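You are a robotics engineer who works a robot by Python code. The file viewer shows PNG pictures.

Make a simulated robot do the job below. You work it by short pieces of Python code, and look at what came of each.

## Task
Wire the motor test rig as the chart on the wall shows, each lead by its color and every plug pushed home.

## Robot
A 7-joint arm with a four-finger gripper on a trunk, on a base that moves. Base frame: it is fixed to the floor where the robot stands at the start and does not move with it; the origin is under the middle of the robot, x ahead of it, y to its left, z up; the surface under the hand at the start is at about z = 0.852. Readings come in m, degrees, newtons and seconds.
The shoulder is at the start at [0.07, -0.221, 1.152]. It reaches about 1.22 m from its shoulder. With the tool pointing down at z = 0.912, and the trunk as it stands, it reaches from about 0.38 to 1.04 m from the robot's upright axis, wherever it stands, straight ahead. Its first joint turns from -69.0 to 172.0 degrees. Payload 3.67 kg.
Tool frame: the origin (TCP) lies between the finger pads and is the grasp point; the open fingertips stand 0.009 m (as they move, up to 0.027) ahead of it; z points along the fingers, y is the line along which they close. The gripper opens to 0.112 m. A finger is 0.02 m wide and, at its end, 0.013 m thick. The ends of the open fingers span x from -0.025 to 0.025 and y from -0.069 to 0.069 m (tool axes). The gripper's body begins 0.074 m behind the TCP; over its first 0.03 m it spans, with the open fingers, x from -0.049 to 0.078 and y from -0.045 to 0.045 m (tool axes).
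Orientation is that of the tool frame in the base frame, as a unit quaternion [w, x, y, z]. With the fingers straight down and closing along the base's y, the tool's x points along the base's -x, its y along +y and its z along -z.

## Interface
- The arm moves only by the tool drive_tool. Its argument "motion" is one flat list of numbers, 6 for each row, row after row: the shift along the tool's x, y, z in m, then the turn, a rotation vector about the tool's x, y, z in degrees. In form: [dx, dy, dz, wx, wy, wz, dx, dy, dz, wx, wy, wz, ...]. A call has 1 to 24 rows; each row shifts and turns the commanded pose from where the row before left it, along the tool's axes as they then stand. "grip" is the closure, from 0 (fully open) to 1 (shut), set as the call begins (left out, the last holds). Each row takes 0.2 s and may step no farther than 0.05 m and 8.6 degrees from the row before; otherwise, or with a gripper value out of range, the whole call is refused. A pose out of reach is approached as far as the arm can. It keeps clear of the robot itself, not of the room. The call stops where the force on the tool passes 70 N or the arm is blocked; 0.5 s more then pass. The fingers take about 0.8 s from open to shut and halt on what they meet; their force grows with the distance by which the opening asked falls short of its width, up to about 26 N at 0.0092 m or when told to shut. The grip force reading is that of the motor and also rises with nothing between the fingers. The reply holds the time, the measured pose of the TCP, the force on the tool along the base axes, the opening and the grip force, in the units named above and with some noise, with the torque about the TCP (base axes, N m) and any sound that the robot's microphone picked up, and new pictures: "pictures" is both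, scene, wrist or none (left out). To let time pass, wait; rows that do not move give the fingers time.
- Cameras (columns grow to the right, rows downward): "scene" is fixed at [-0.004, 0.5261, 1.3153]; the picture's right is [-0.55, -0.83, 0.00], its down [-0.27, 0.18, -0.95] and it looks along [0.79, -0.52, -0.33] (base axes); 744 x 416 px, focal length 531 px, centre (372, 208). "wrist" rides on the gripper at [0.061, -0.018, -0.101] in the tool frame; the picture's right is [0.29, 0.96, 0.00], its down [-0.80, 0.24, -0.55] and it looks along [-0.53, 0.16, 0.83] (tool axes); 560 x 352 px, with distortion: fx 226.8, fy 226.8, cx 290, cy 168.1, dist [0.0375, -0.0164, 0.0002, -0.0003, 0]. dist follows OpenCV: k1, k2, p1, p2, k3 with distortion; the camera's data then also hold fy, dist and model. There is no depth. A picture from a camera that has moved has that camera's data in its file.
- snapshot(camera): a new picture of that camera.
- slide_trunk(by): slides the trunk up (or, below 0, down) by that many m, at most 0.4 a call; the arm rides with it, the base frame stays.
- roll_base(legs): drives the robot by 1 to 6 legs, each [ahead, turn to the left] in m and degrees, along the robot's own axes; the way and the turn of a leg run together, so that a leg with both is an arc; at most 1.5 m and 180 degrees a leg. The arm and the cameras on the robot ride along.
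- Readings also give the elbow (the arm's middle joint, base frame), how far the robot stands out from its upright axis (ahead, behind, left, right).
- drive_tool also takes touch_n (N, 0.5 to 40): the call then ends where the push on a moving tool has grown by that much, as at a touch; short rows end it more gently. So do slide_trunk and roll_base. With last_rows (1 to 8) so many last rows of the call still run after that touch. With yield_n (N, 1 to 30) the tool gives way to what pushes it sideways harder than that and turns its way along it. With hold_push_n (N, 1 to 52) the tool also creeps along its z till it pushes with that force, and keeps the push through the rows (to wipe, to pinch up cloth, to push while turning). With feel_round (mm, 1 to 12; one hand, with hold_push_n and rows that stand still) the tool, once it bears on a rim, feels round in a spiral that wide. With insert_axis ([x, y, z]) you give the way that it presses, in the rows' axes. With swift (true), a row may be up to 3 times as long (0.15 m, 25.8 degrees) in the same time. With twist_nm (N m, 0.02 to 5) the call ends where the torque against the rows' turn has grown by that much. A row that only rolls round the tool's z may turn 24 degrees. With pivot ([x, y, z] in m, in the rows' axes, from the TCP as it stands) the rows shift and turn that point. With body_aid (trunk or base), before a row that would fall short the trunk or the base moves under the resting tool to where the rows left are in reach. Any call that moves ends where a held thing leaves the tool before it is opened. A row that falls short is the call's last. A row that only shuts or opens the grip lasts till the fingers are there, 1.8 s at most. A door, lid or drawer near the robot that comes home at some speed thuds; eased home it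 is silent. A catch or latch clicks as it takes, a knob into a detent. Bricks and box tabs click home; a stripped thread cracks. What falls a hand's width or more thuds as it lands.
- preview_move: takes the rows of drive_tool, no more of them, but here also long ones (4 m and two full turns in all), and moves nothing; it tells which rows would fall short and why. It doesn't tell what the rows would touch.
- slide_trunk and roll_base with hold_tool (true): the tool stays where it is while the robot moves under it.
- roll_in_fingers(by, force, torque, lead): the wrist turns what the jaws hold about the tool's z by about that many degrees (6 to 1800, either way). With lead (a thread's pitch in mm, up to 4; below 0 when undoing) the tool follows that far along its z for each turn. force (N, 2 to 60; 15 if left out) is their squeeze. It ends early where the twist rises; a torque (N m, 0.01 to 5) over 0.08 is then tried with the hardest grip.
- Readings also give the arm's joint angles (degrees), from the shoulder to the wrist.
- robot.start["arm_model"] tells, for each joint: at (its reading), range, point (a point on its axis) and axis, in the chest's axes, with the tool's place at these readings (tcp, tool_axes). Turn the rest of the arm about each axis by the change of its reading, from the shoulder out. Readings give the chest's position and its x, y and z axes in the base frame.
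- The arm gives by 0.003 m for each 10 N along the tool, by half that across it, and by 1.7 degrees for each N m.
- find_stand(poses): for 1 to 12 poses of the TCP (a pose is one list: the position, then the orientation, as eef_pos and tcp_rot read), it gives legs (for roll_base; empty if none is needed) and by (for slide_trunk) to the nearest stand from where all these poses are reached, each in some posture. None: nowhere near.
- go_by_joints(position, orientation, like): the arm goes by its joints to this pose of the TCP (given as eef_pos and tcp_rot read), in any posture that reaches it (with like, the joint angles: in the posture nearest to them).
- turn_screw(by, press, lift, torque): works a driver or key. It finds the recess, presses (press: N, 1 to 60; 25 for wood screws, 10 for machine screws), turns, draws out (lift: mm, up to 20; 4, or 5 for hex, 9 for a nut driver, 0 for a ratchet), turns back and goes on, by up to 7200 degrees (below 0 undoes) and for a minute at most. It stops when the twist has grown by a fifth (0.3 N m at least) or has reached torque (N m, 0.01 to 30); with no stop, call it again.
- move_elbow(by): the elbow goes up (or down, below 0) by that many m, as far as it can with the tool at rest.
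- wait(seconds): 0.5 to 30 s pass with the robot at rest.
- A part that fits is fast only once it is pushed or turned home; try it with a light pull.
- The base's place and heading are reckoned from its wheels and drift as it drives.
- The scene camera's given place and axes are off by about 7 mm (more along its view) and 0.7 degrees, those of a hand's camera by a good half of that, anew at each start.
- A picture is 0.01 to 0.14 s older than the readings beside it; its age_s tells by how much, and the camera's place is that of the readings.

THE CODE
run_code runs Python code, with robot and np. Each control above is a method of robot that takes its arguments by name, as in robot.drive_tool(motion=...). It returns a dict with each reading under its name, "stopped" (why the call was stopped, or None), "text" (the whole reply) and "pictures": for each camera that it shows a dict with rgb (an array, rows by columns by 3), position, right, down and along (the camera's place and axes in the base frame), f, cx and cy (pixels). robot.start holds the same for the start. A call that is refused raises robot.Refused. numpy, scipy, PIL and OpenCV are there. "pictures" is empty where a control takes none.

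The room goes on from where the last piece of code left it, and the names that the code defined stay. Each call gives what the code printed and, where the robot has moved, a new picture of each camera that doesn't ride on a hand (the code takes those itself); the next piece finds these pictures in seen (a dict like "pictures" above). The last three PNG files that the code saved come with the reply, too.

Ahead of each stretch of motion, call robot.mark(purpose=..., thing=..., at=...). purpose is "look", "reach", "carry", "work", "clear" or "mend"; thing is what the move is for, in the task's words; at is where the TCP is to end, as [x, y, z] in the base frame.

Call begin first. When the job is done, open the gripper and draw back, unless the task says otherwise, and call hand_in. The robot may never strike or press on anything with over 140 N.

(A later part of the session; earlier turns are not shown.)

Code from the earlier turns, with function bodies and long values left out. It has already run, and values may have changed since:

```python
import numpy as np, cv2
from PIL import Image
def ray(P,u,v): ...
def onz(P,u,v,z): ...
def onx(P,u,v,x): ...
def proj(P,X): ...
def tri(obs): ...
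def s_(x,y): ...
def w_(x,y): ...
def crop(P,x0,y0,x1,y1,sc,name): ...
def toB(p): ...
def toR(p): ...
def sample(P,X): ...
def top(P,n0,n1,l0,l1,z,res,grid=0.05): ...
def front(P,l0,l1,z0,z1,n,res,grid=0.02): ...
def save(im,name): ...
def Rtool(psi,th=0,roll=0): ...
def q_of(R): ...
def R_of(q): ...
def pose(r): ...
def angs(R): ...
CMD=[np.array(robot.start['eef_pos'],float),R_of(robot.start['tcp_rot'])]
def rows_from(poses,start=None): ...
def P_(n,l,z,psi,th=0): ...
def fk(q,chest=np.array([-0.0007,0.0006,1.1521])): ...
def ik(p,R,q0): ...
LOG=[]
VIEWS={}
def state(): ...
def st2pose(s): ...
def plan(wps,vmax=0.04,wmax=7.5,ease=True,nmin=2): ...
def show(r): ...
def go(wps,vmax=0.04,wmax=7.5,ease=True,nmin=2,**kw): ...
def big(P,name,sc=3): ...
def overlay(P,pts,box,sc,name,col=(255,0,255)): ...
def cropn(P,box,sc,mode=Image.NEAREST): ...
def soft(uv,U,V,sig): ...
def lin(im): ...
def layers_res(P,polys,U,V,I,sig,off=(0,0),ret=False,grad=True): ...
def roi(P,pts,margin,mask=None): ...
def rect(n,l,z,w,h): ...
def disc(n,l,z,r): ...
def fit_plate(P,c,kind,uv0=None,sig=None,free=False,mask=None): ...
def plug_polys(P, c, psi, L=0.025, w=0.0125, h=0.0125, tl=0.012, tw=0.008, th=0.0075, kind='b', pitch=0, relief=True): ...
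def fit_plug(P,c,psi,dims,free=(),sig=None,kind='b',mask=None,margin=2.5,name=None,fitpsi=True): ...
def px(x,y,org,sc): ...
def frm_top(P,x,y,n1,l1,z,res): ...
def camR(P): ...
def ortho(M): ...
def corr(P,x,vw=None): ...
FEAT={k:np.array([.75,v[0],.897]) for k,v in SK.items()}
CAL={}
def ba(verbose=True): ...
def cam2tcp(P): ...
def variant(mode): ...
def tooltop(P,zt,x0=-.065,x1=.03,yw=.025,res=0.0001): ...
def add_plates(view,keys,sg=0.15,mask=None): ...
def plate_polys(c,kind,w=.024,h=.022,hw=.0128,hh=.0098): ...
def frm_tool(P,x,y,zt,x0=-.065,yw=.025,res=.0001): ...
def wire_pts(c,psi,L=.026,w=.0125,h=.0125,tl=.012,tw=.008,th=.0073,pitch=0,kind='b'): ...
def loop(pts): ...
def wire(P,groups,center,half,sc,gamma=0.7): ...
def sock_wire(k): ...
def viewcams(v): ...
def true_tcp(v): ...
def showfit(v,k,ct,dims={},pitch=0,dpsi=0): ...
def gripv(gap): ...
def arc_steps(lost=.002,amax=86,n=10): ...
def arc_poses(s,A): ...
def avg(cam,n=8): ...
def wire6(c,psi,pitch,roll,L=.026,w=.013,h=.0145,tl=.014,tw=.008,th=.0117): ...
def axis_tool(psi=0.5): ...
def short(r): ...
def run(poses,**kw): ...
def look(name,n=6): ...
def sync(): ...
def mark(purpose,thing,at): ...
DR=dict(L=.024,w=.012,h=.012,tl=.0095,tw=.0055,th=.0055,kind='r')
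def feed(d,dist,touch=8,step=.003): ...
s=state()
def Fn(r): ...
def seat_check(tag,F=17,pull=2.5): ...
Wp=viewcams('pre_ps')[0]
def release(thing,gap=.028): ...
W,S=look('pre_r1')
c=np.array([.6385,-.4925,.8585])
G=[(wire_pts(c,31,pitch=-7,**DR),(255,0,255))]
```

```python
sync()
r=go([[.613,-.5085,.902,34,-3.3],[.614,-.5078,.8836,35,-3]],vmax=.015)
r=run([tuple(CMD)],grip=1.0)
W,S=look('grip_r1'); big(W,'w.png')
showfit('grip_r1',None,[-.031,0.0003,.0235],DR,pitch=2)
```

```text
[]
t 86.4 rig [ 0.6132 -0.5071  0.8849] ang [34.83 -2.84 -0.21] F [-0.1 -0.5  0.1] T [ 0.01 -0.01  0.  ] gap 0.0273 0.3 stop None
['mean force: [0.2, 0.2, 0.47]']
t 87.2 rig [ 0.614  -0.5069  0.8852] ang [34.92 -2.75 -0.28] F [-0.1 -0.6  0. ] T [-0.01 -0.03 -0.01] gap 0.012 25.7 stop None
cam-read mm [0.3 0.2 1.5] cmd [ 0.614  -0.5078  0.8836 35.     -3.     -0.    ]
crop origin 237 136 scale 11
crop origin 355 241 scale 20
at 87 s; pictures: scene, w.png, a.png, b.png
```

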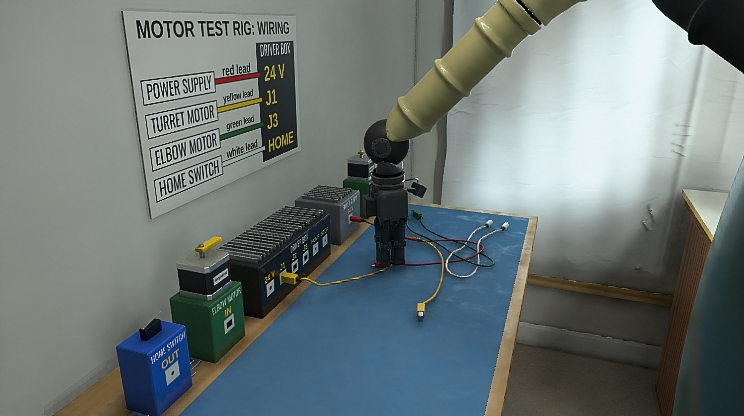

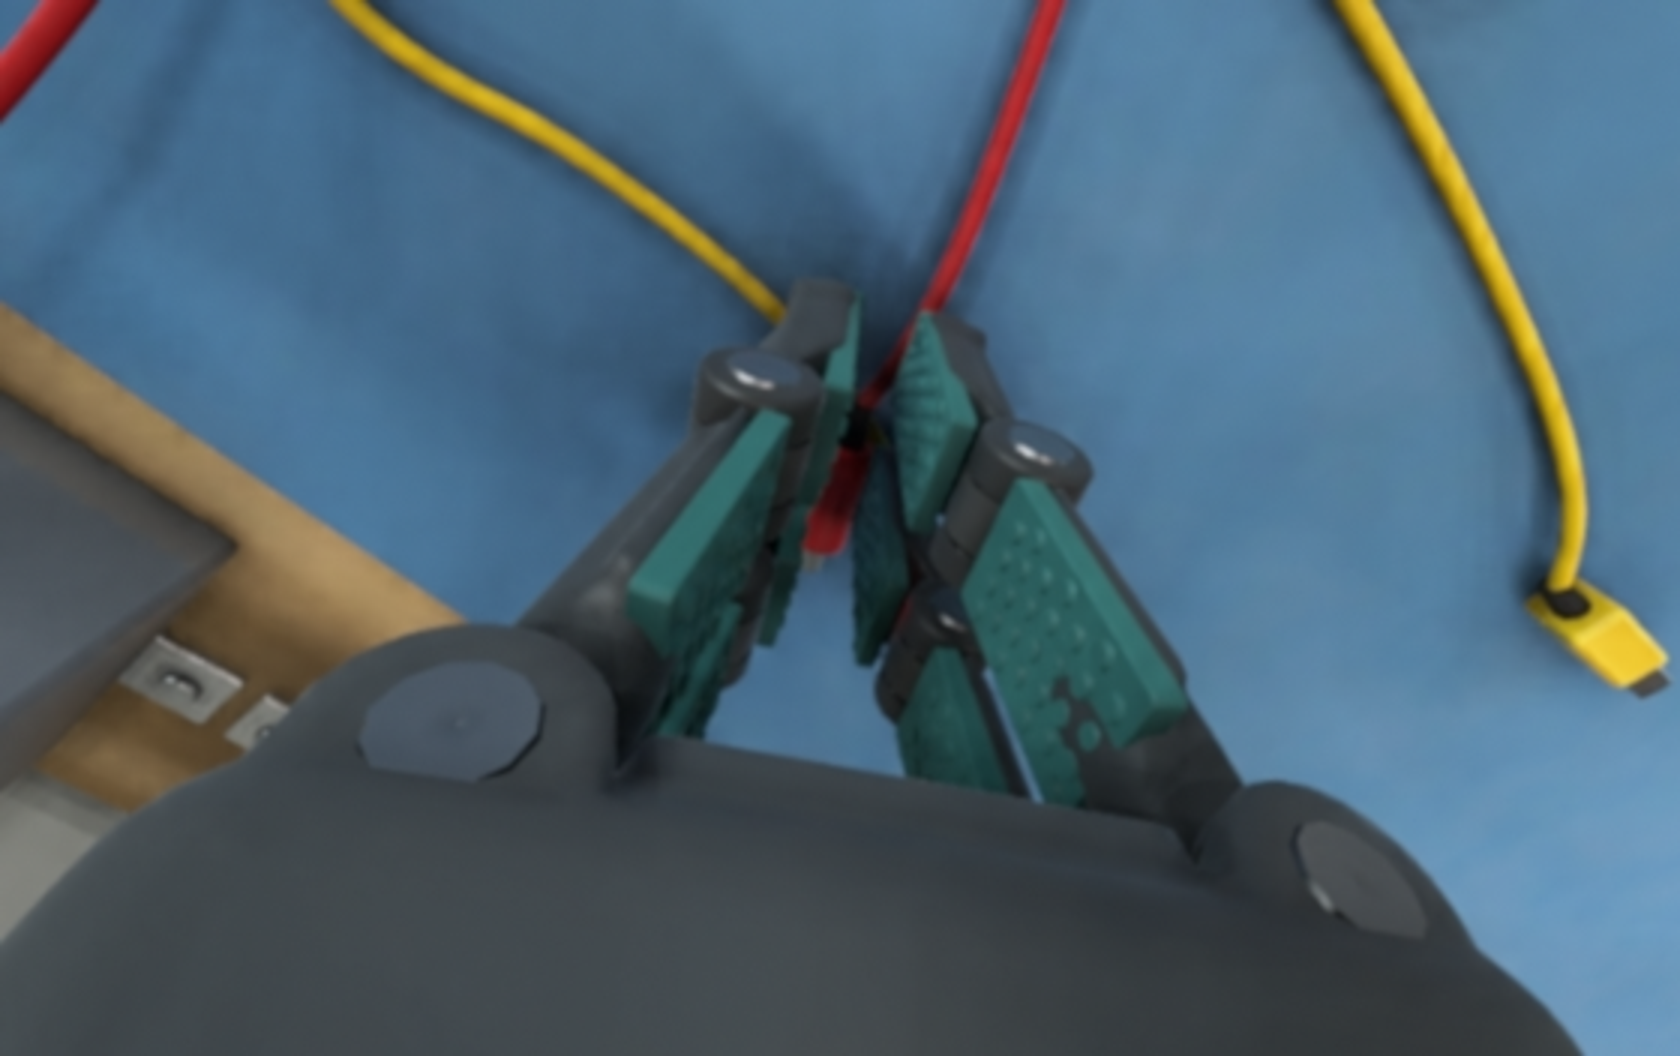

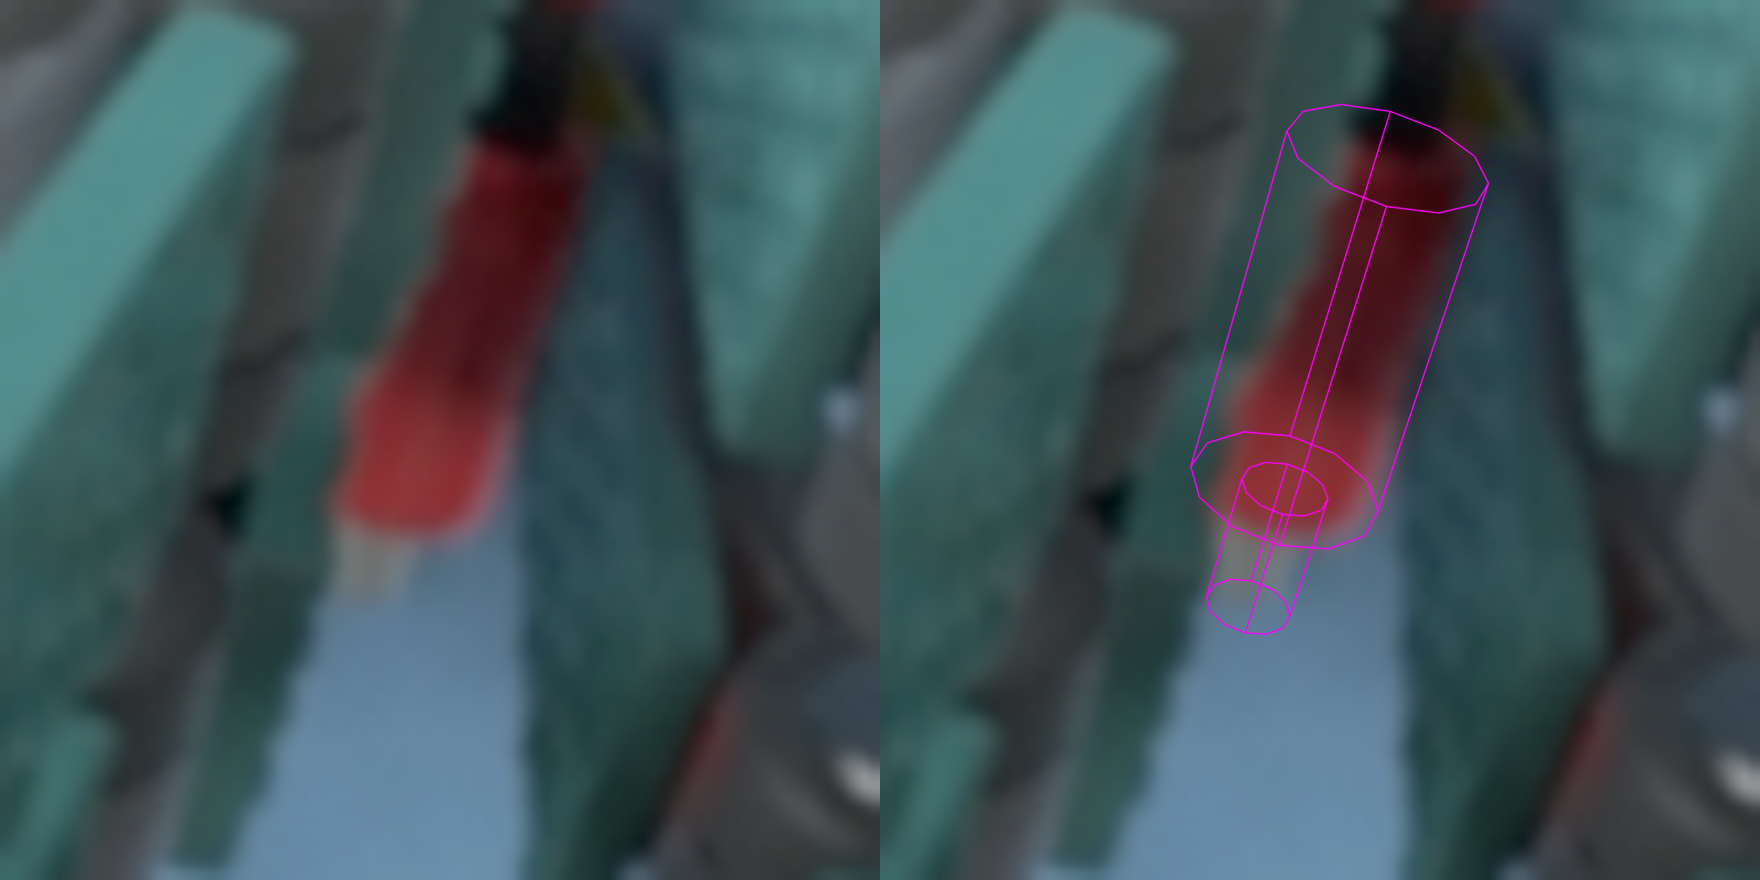

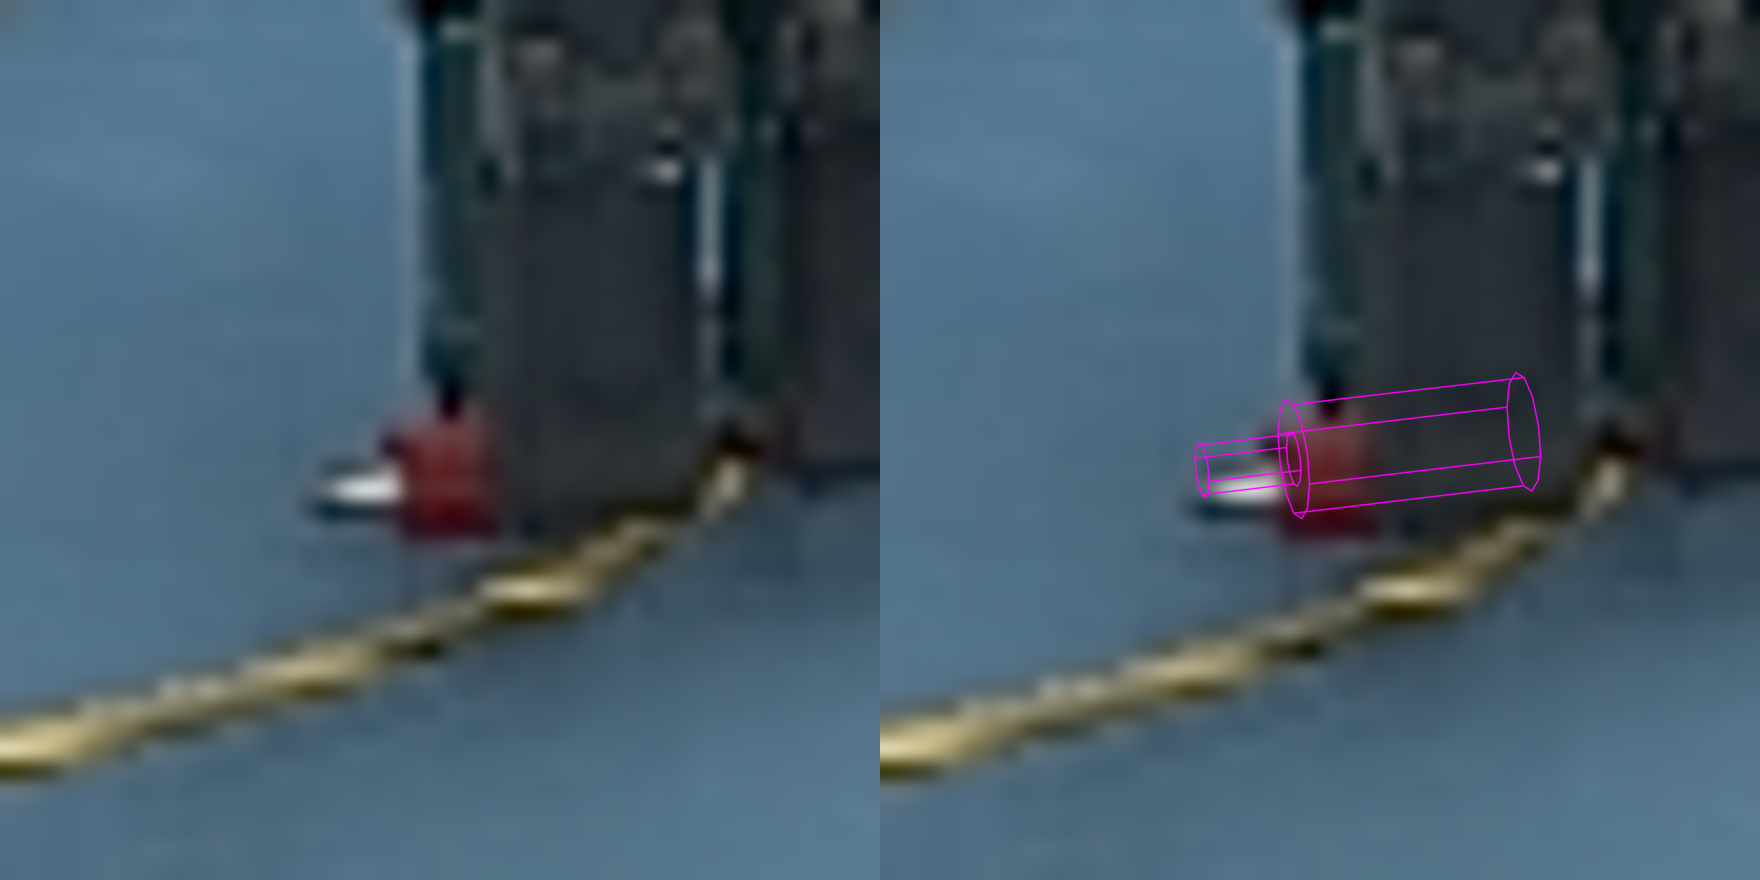

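```python
s=state()
r=run([st2pose(s+[0,0,-.0005,0,0,0]),st2pose(s+[0,0,-.003,0,0,0])],grip=gripv(.018))
r=run([tuple(CMD)],grip=1.0)
W,S=look('grip_r1b')
showfit('grip_r1b',None,[-.031,0.0003,.0238],DR,pitch=2)
```

```text
[]
t 88.5 rig [ 0.6137 -0.5062  0.884 ] ang [34.92 -2.84 -0.21] F [ 0.  -0.6  3.7] T [ 0.04  0.02 -0.01] gap 0.0178 0.1 stop None
['mean force: [-2.47, -0.41, 3.8]']
t 89.1 rig [ 0.613  -0.505   0.8829] ang [35.17 -2.64  0.08] F [-2.5  1.8  3. ] T [0.13 0.1  0.05] gap 0.0124 25.8 stop None
cam-read mm [0.1 0.1 0.3] cmd [ 0.614  -0.5078  0.8806 35.     -3.     -0.    ]
crop origin 237 136 scale 11
crop origin 355 243 scale 20
at 89 s; pictures: scene, a.png, b.png
```

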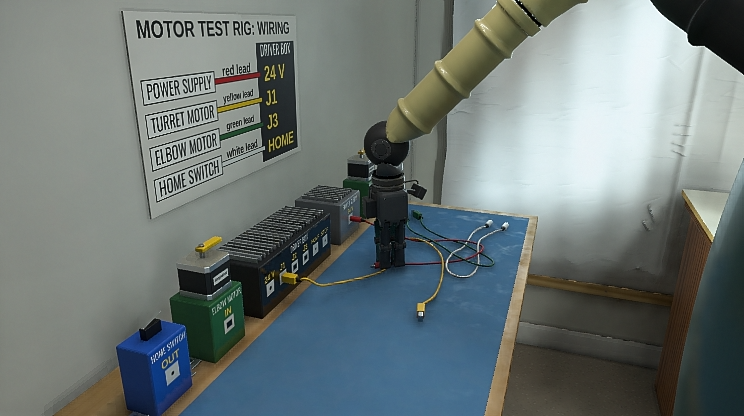

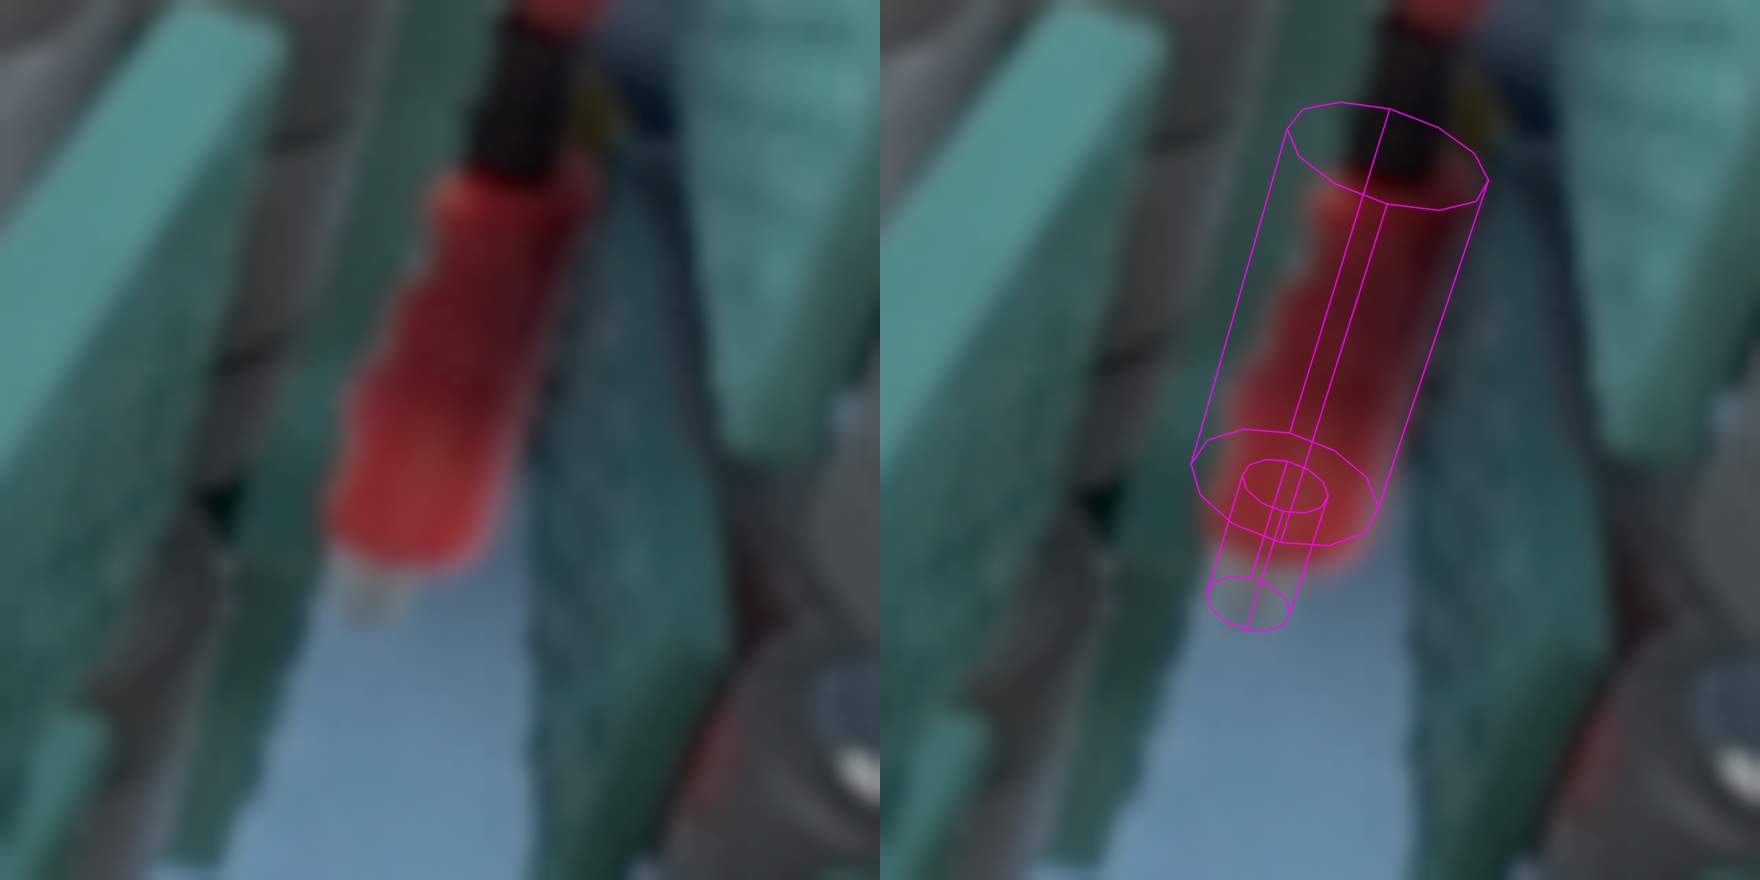

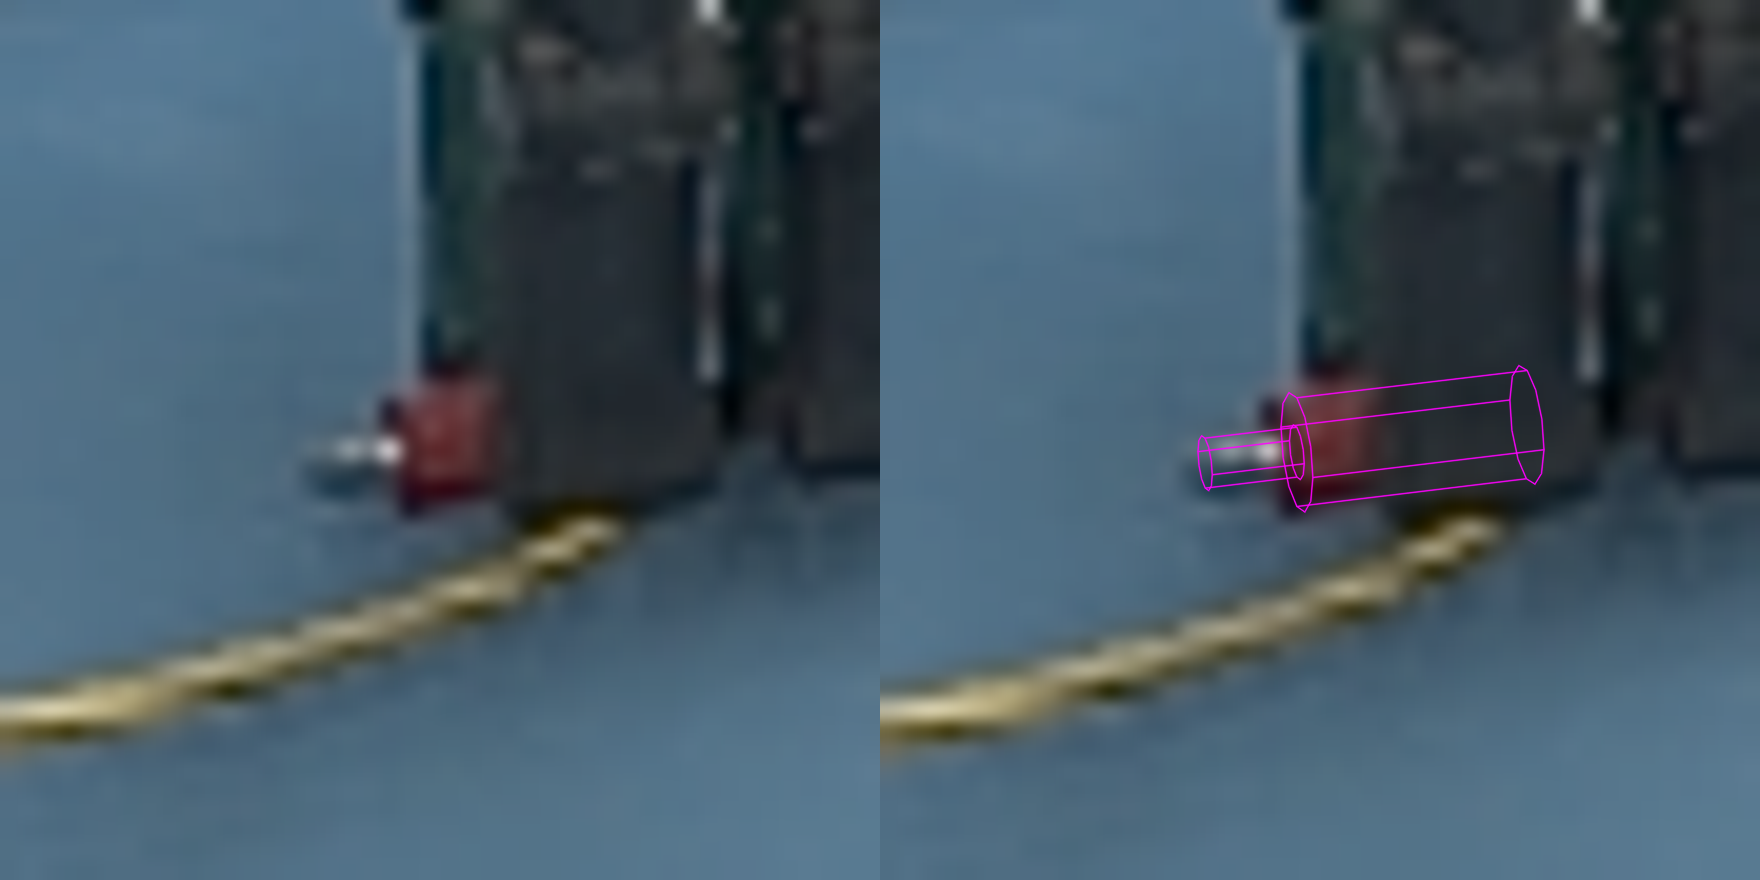

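```python
mark('carry','red lead, plug to driver box 24 V',[.715,-.270,.917])
r=go([[.614,-.500,.912,36,-2],[.615,-.45,.938,42,-1],[.622,-.37,.94,40,0]],vmax=.025)
W,S=look('mid_r1'); big(W,'w.png')
save(top(S,0.33,0.78,-0.92,-0.2,0.857,0.0004),'b.png')
```

```text
[]
t 91.4 rig [ 0.6236 -0.3709  0.9401] ang [39.92  0.14  0.18] F [-1.1 -0.8 -0.7] T [-0.03 -0.01  0.05] gap 0.0124 25.6 stop None
cam-read mm [1.3 1.2 0.3] cmd [ 0.622 -0.37   0.94  40.    -0.     0.   ]
at 92 s; pictures: scene, w.png, b.png
```

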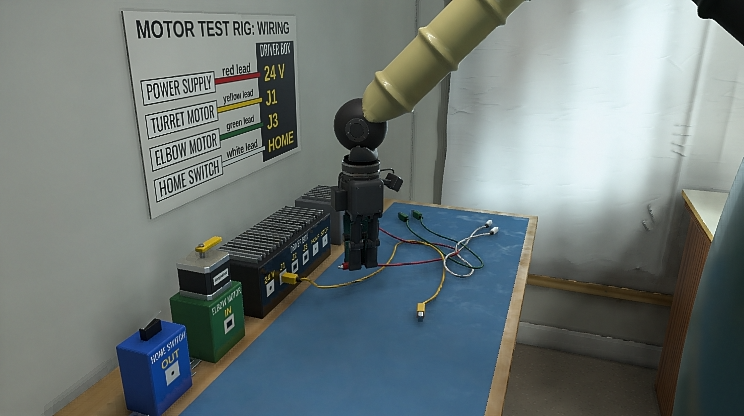

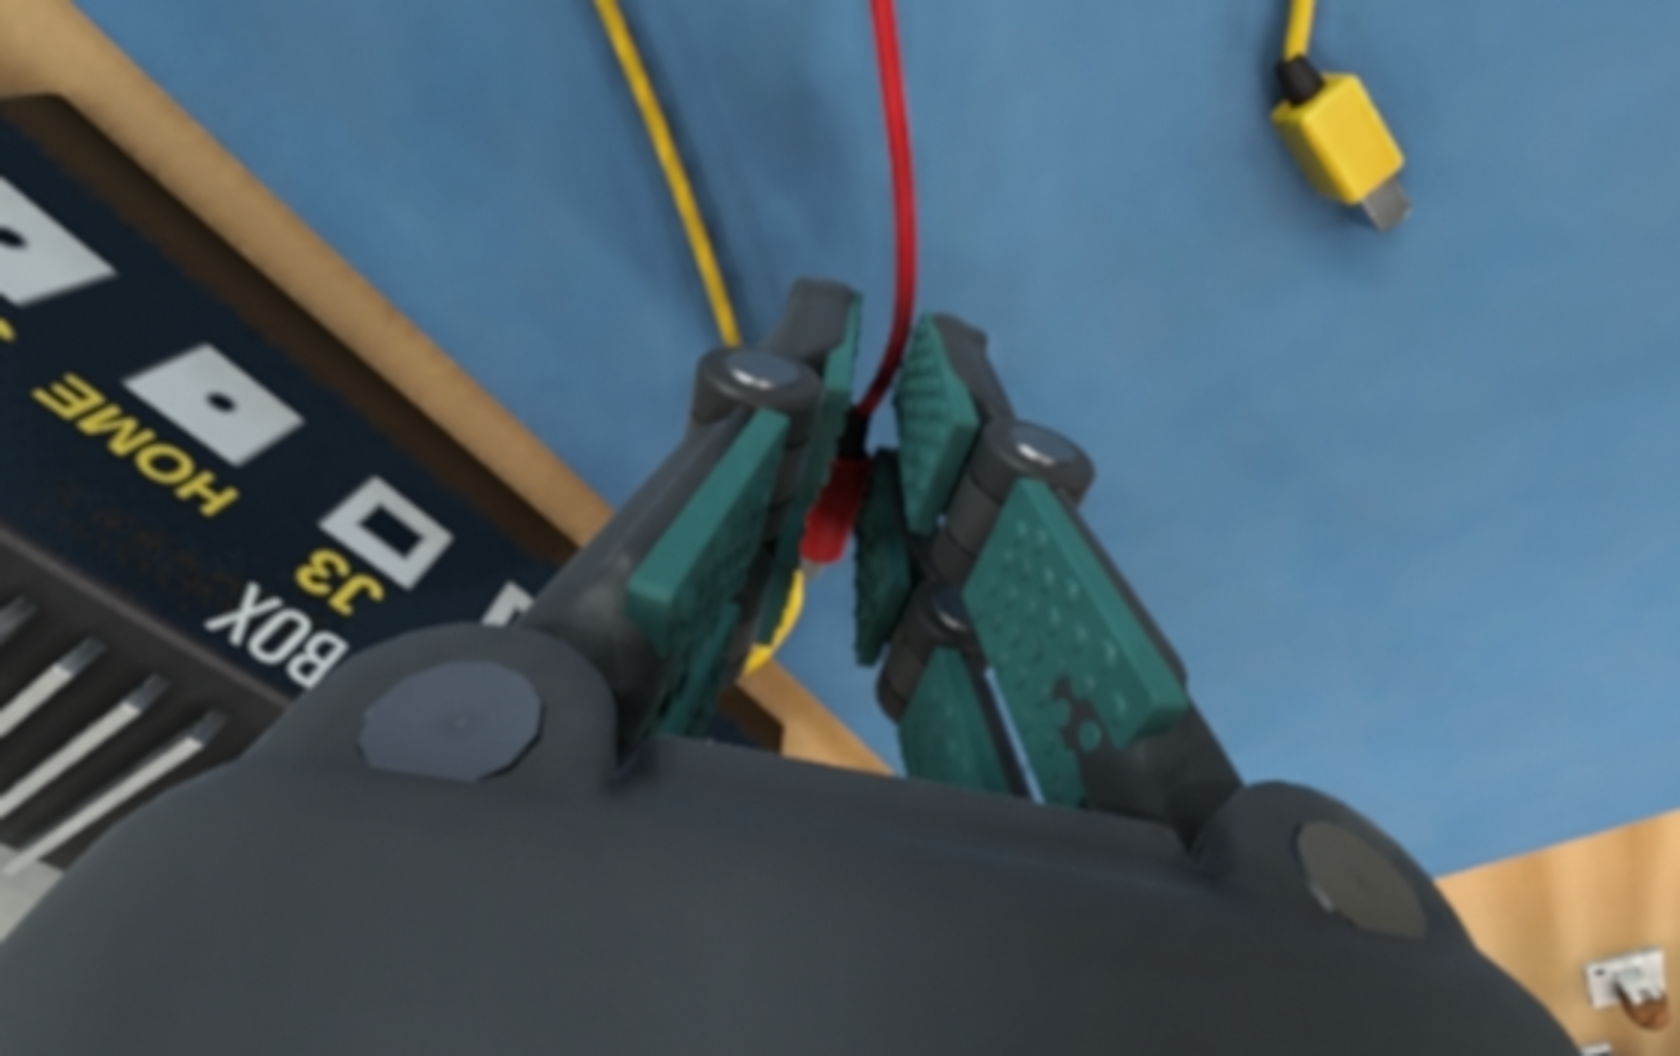

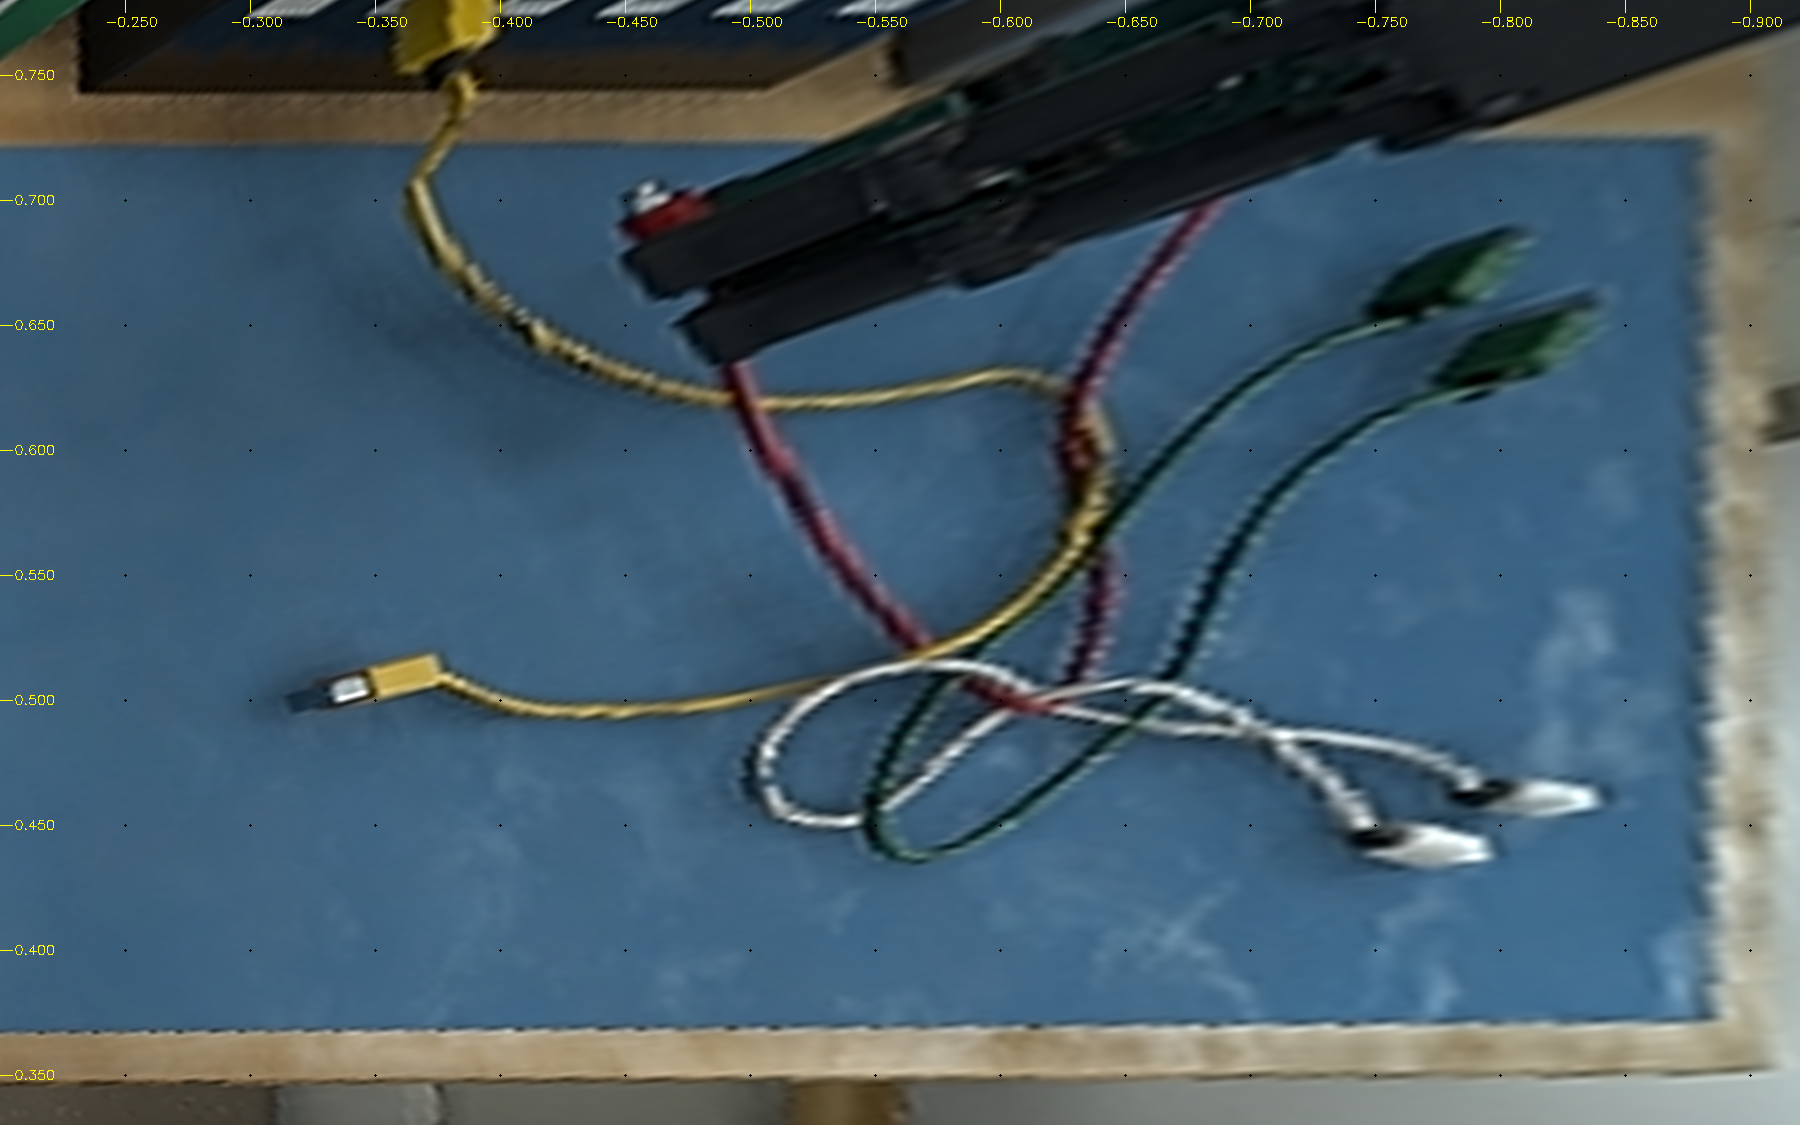

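```python
r=go([[.645,-.305,.938,25,0],[.68,-.274,.924,6,0],[.6995,-.2703,.917,0.5,0]],vmax=.025)
W,S=look('pre_24'); big(W,'w.png')
add_plates('pre_24',['J3'],0.2)
showfit('pre_24','24',[-.0325,0.0005,.0235],DR,pitch=0)
```

```text
[]
t 93.8 rig [ 0.7024 -0.2674  0.9139] ang [ 0.24  0.22 -0.07] F [ 0.  -0.6 -0.9] T [-0.01 -0.    0.03] gap 0.0124 25.6 stop None
cam-read mm [-1.5  0.2 -0.4] cmd [ 0.6995 -0.2703  0.917   0.5     0.      0.    ]
pre_24 J3 [ 46.4  151.93] [-0.64  0.94] 0.044
crop origin 234 137 scale 11
crop origin 255 269 scale 20
plug front [ 0.735  -0.2668  0.8905] socket [ 0.748  -0.2704  0.8938] socket-plug [13.0471 -3.6794  3.2801]
at 94 s; pictures: scene, w.png, a.png, b.png
```

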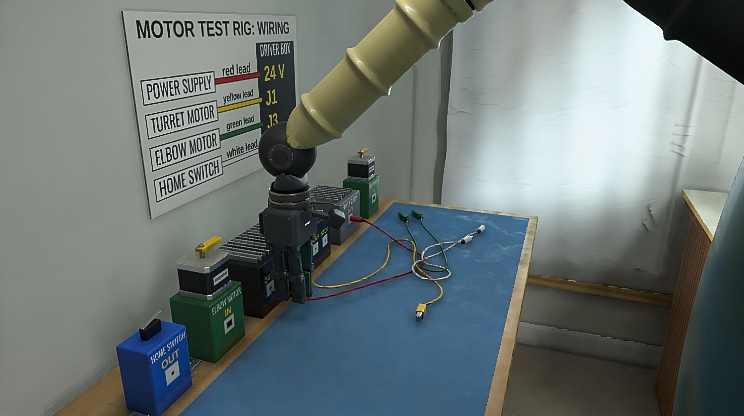

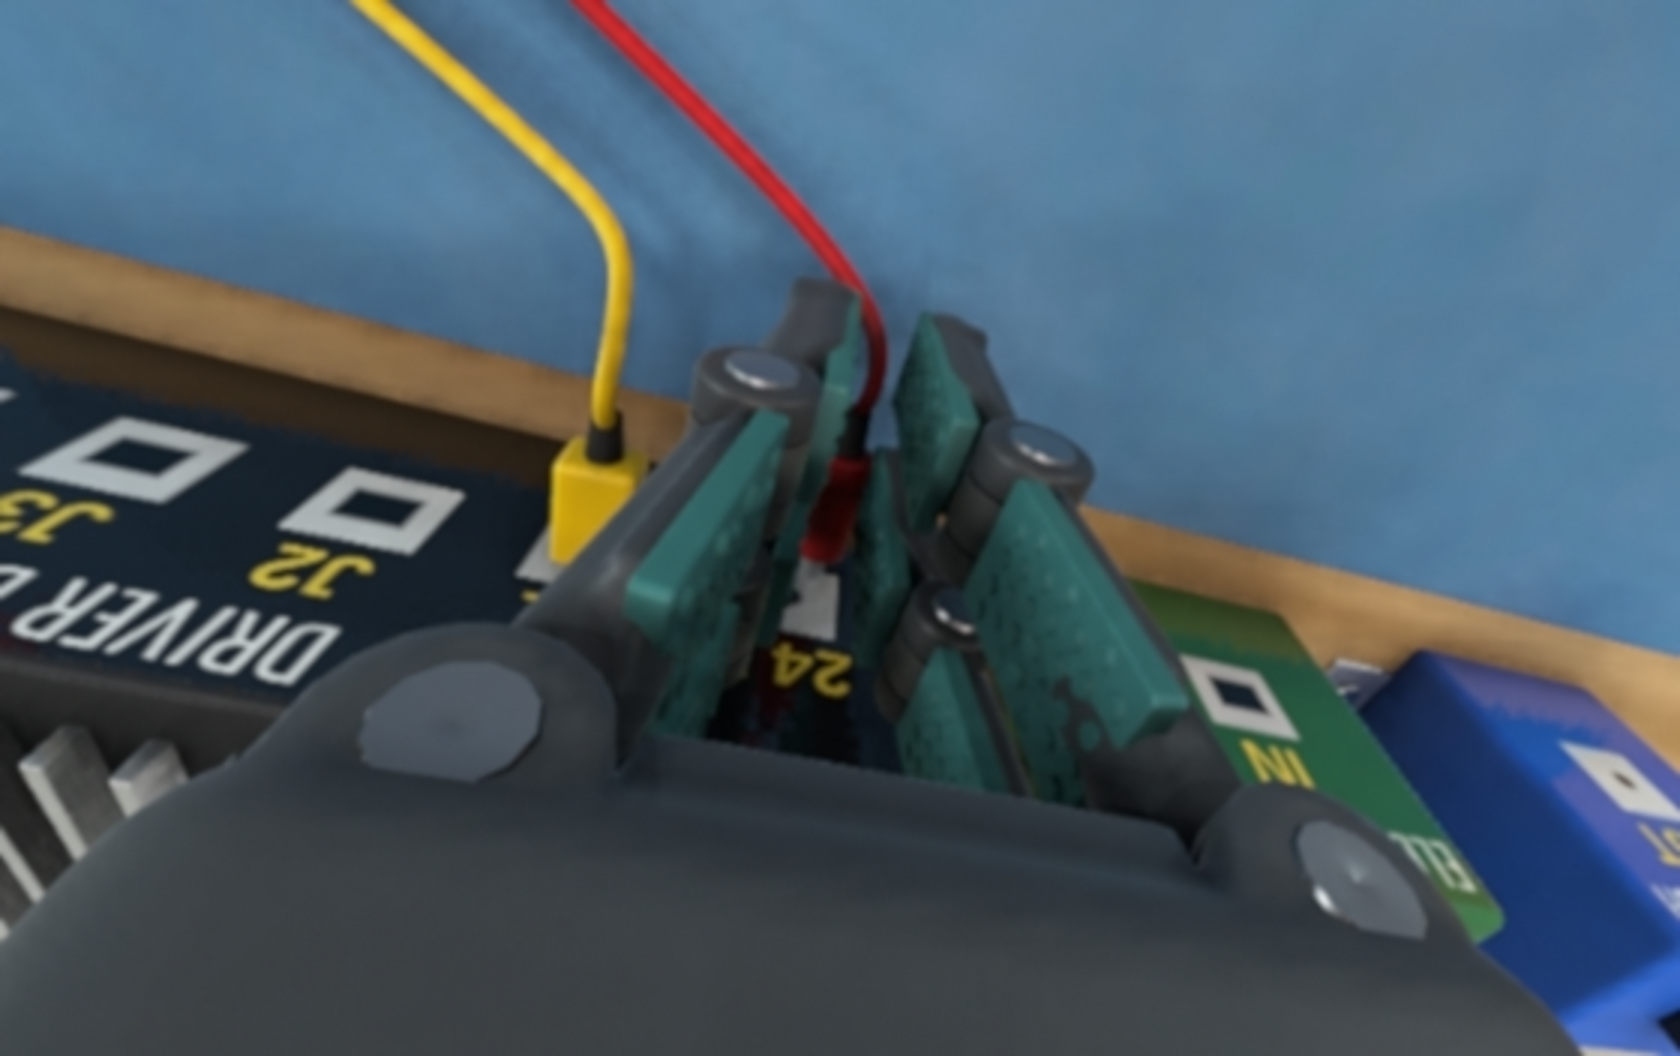

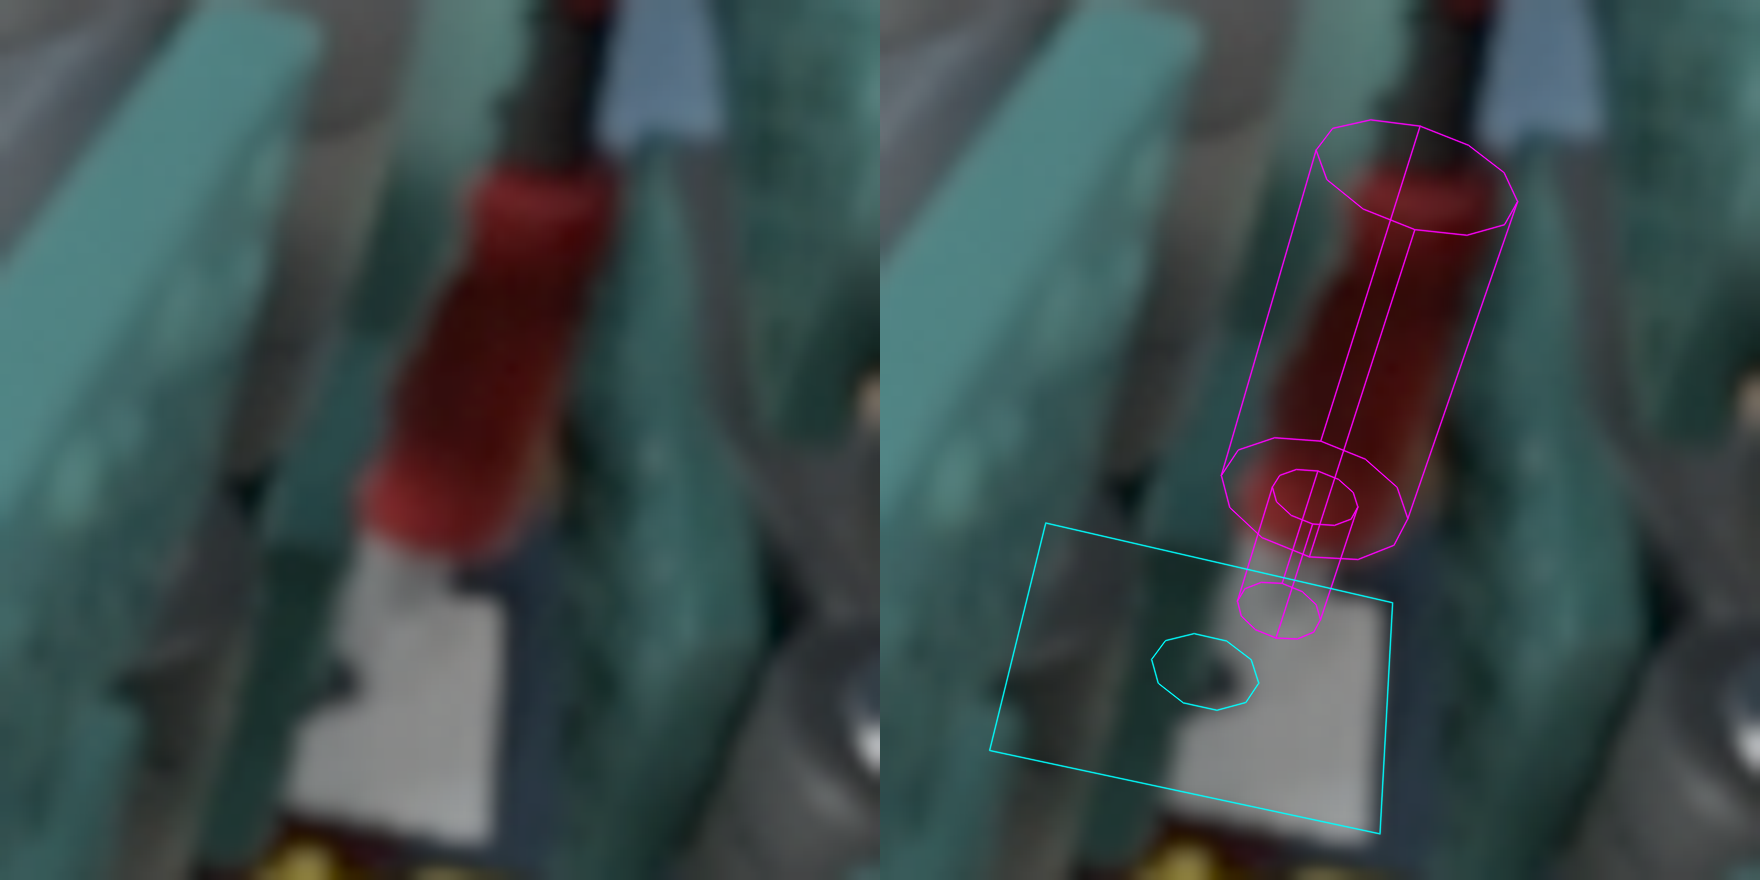

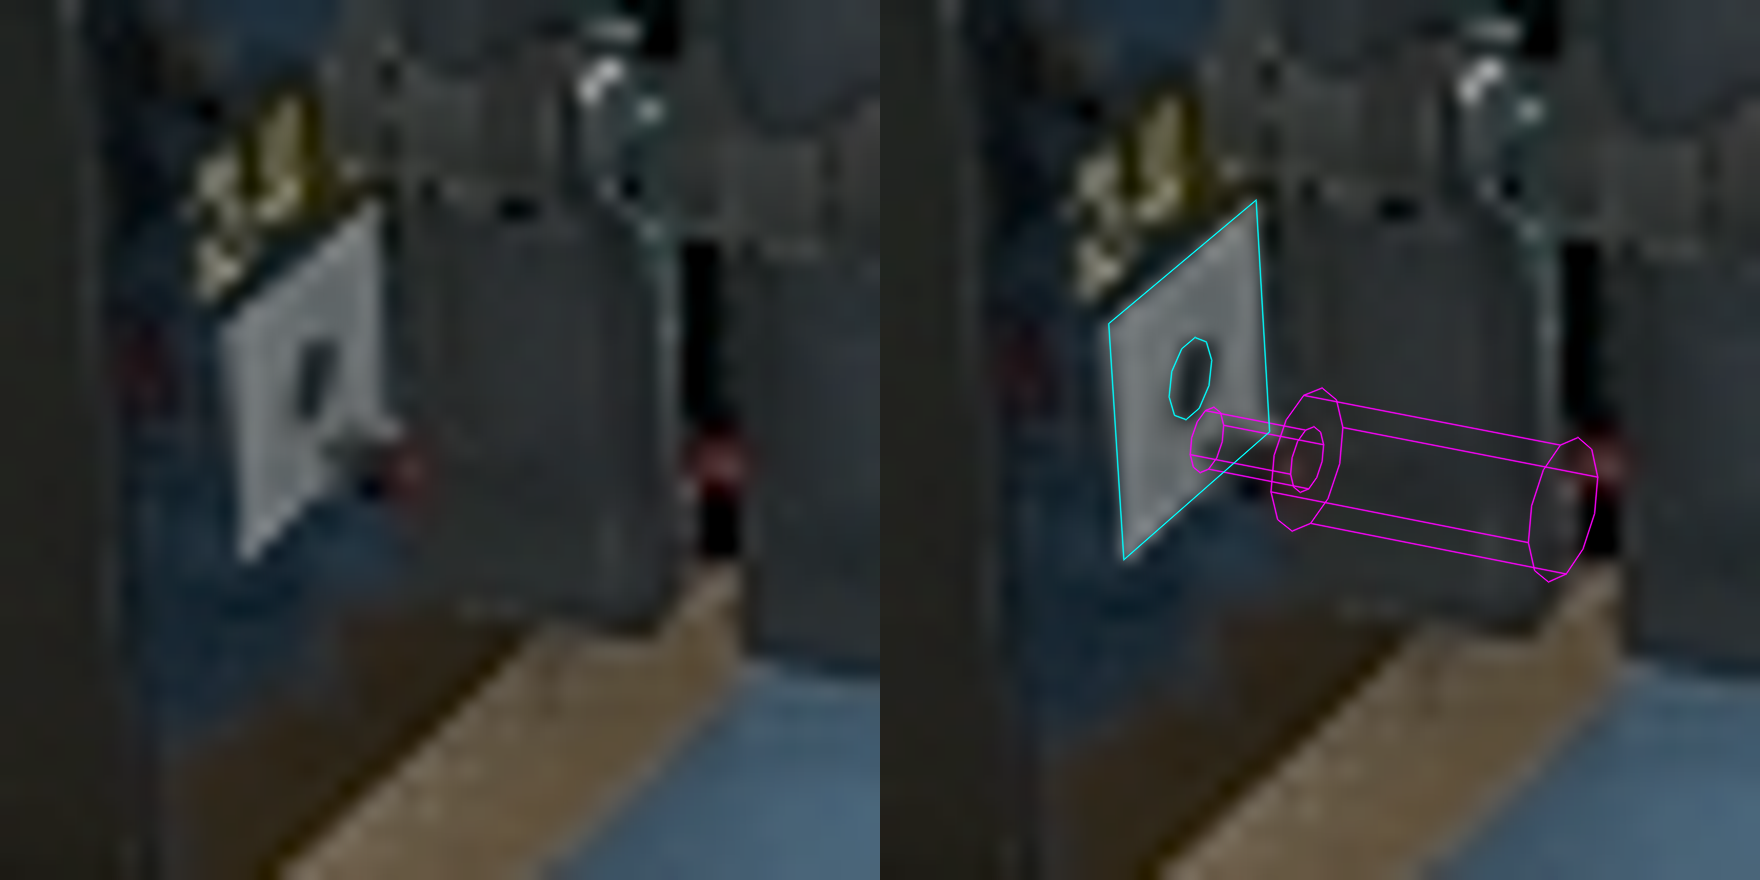

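```python
add_plates('pre_24',['J2','hs'],0.2); ba(False); print(FEAT['24'],FEAT['hs'],FEAT['el'],CAL['Vw']['pre_24'].round(2))
s=state()
r=run([st2pose(s+[0,-.0027,.0022,.2,0,0]),st2pose(s+[0,-.004,.0033,.3,0,0])])
W,S=look('pre2_24'); add_plates('pre2_24',['J2','J3','hs'],0.2); ba(False)
showfit('pre2_24','24',[-.0325,0.0004,.0235],DR,pitch=0)
```

```text
pre_24 J2 [125.86 168.99] [-0.94  0.79] 0.048
pre_24 hs [540.79 259.97] [-1.18  0.76] 0.035
[ 0.7483 -0.2707  0.8939] [ 0.7471 -0.0257  0.8939] [ 0.7477 -0.1507  0.8939] [-0.55 -0.07 -0.08 -0.01  0.01  0.03]
[]
t 94.7 rig [ 0.7009 -0.272   0.9181] ang [ 0.35  0.11 -0.04] F [ 0.6 -0.6 -0.9] T [-0.04  0.03 -0.04] gap 0.0124 25.9 stop None
cam-read mm [-0.9  0.2  0.9] cmd [ 0.6995 -0.2743  0.9203  0.8     0.      0.    ]
pre2_24 J2 [138.66 167.6 ] [ 0.66 -0.75] 0.044
pre2_24 J3 [ 62.46 150.99] [ 1.05 -0.69] 0.041
pre2_24 hs [539.76 257.08] [ 0.45 -0.36] 0.031
crop origin 234 137 scale 11
crop origin 258 266 scale 20
plug front [ 0.7337 -0.2715  0.895 ] socket [ 0.7482 -0.2706  0.8938] socket-plug [14.5134  0.9579 -1.1726]
at 95 s; pictures: scene, a.png, b.png
```

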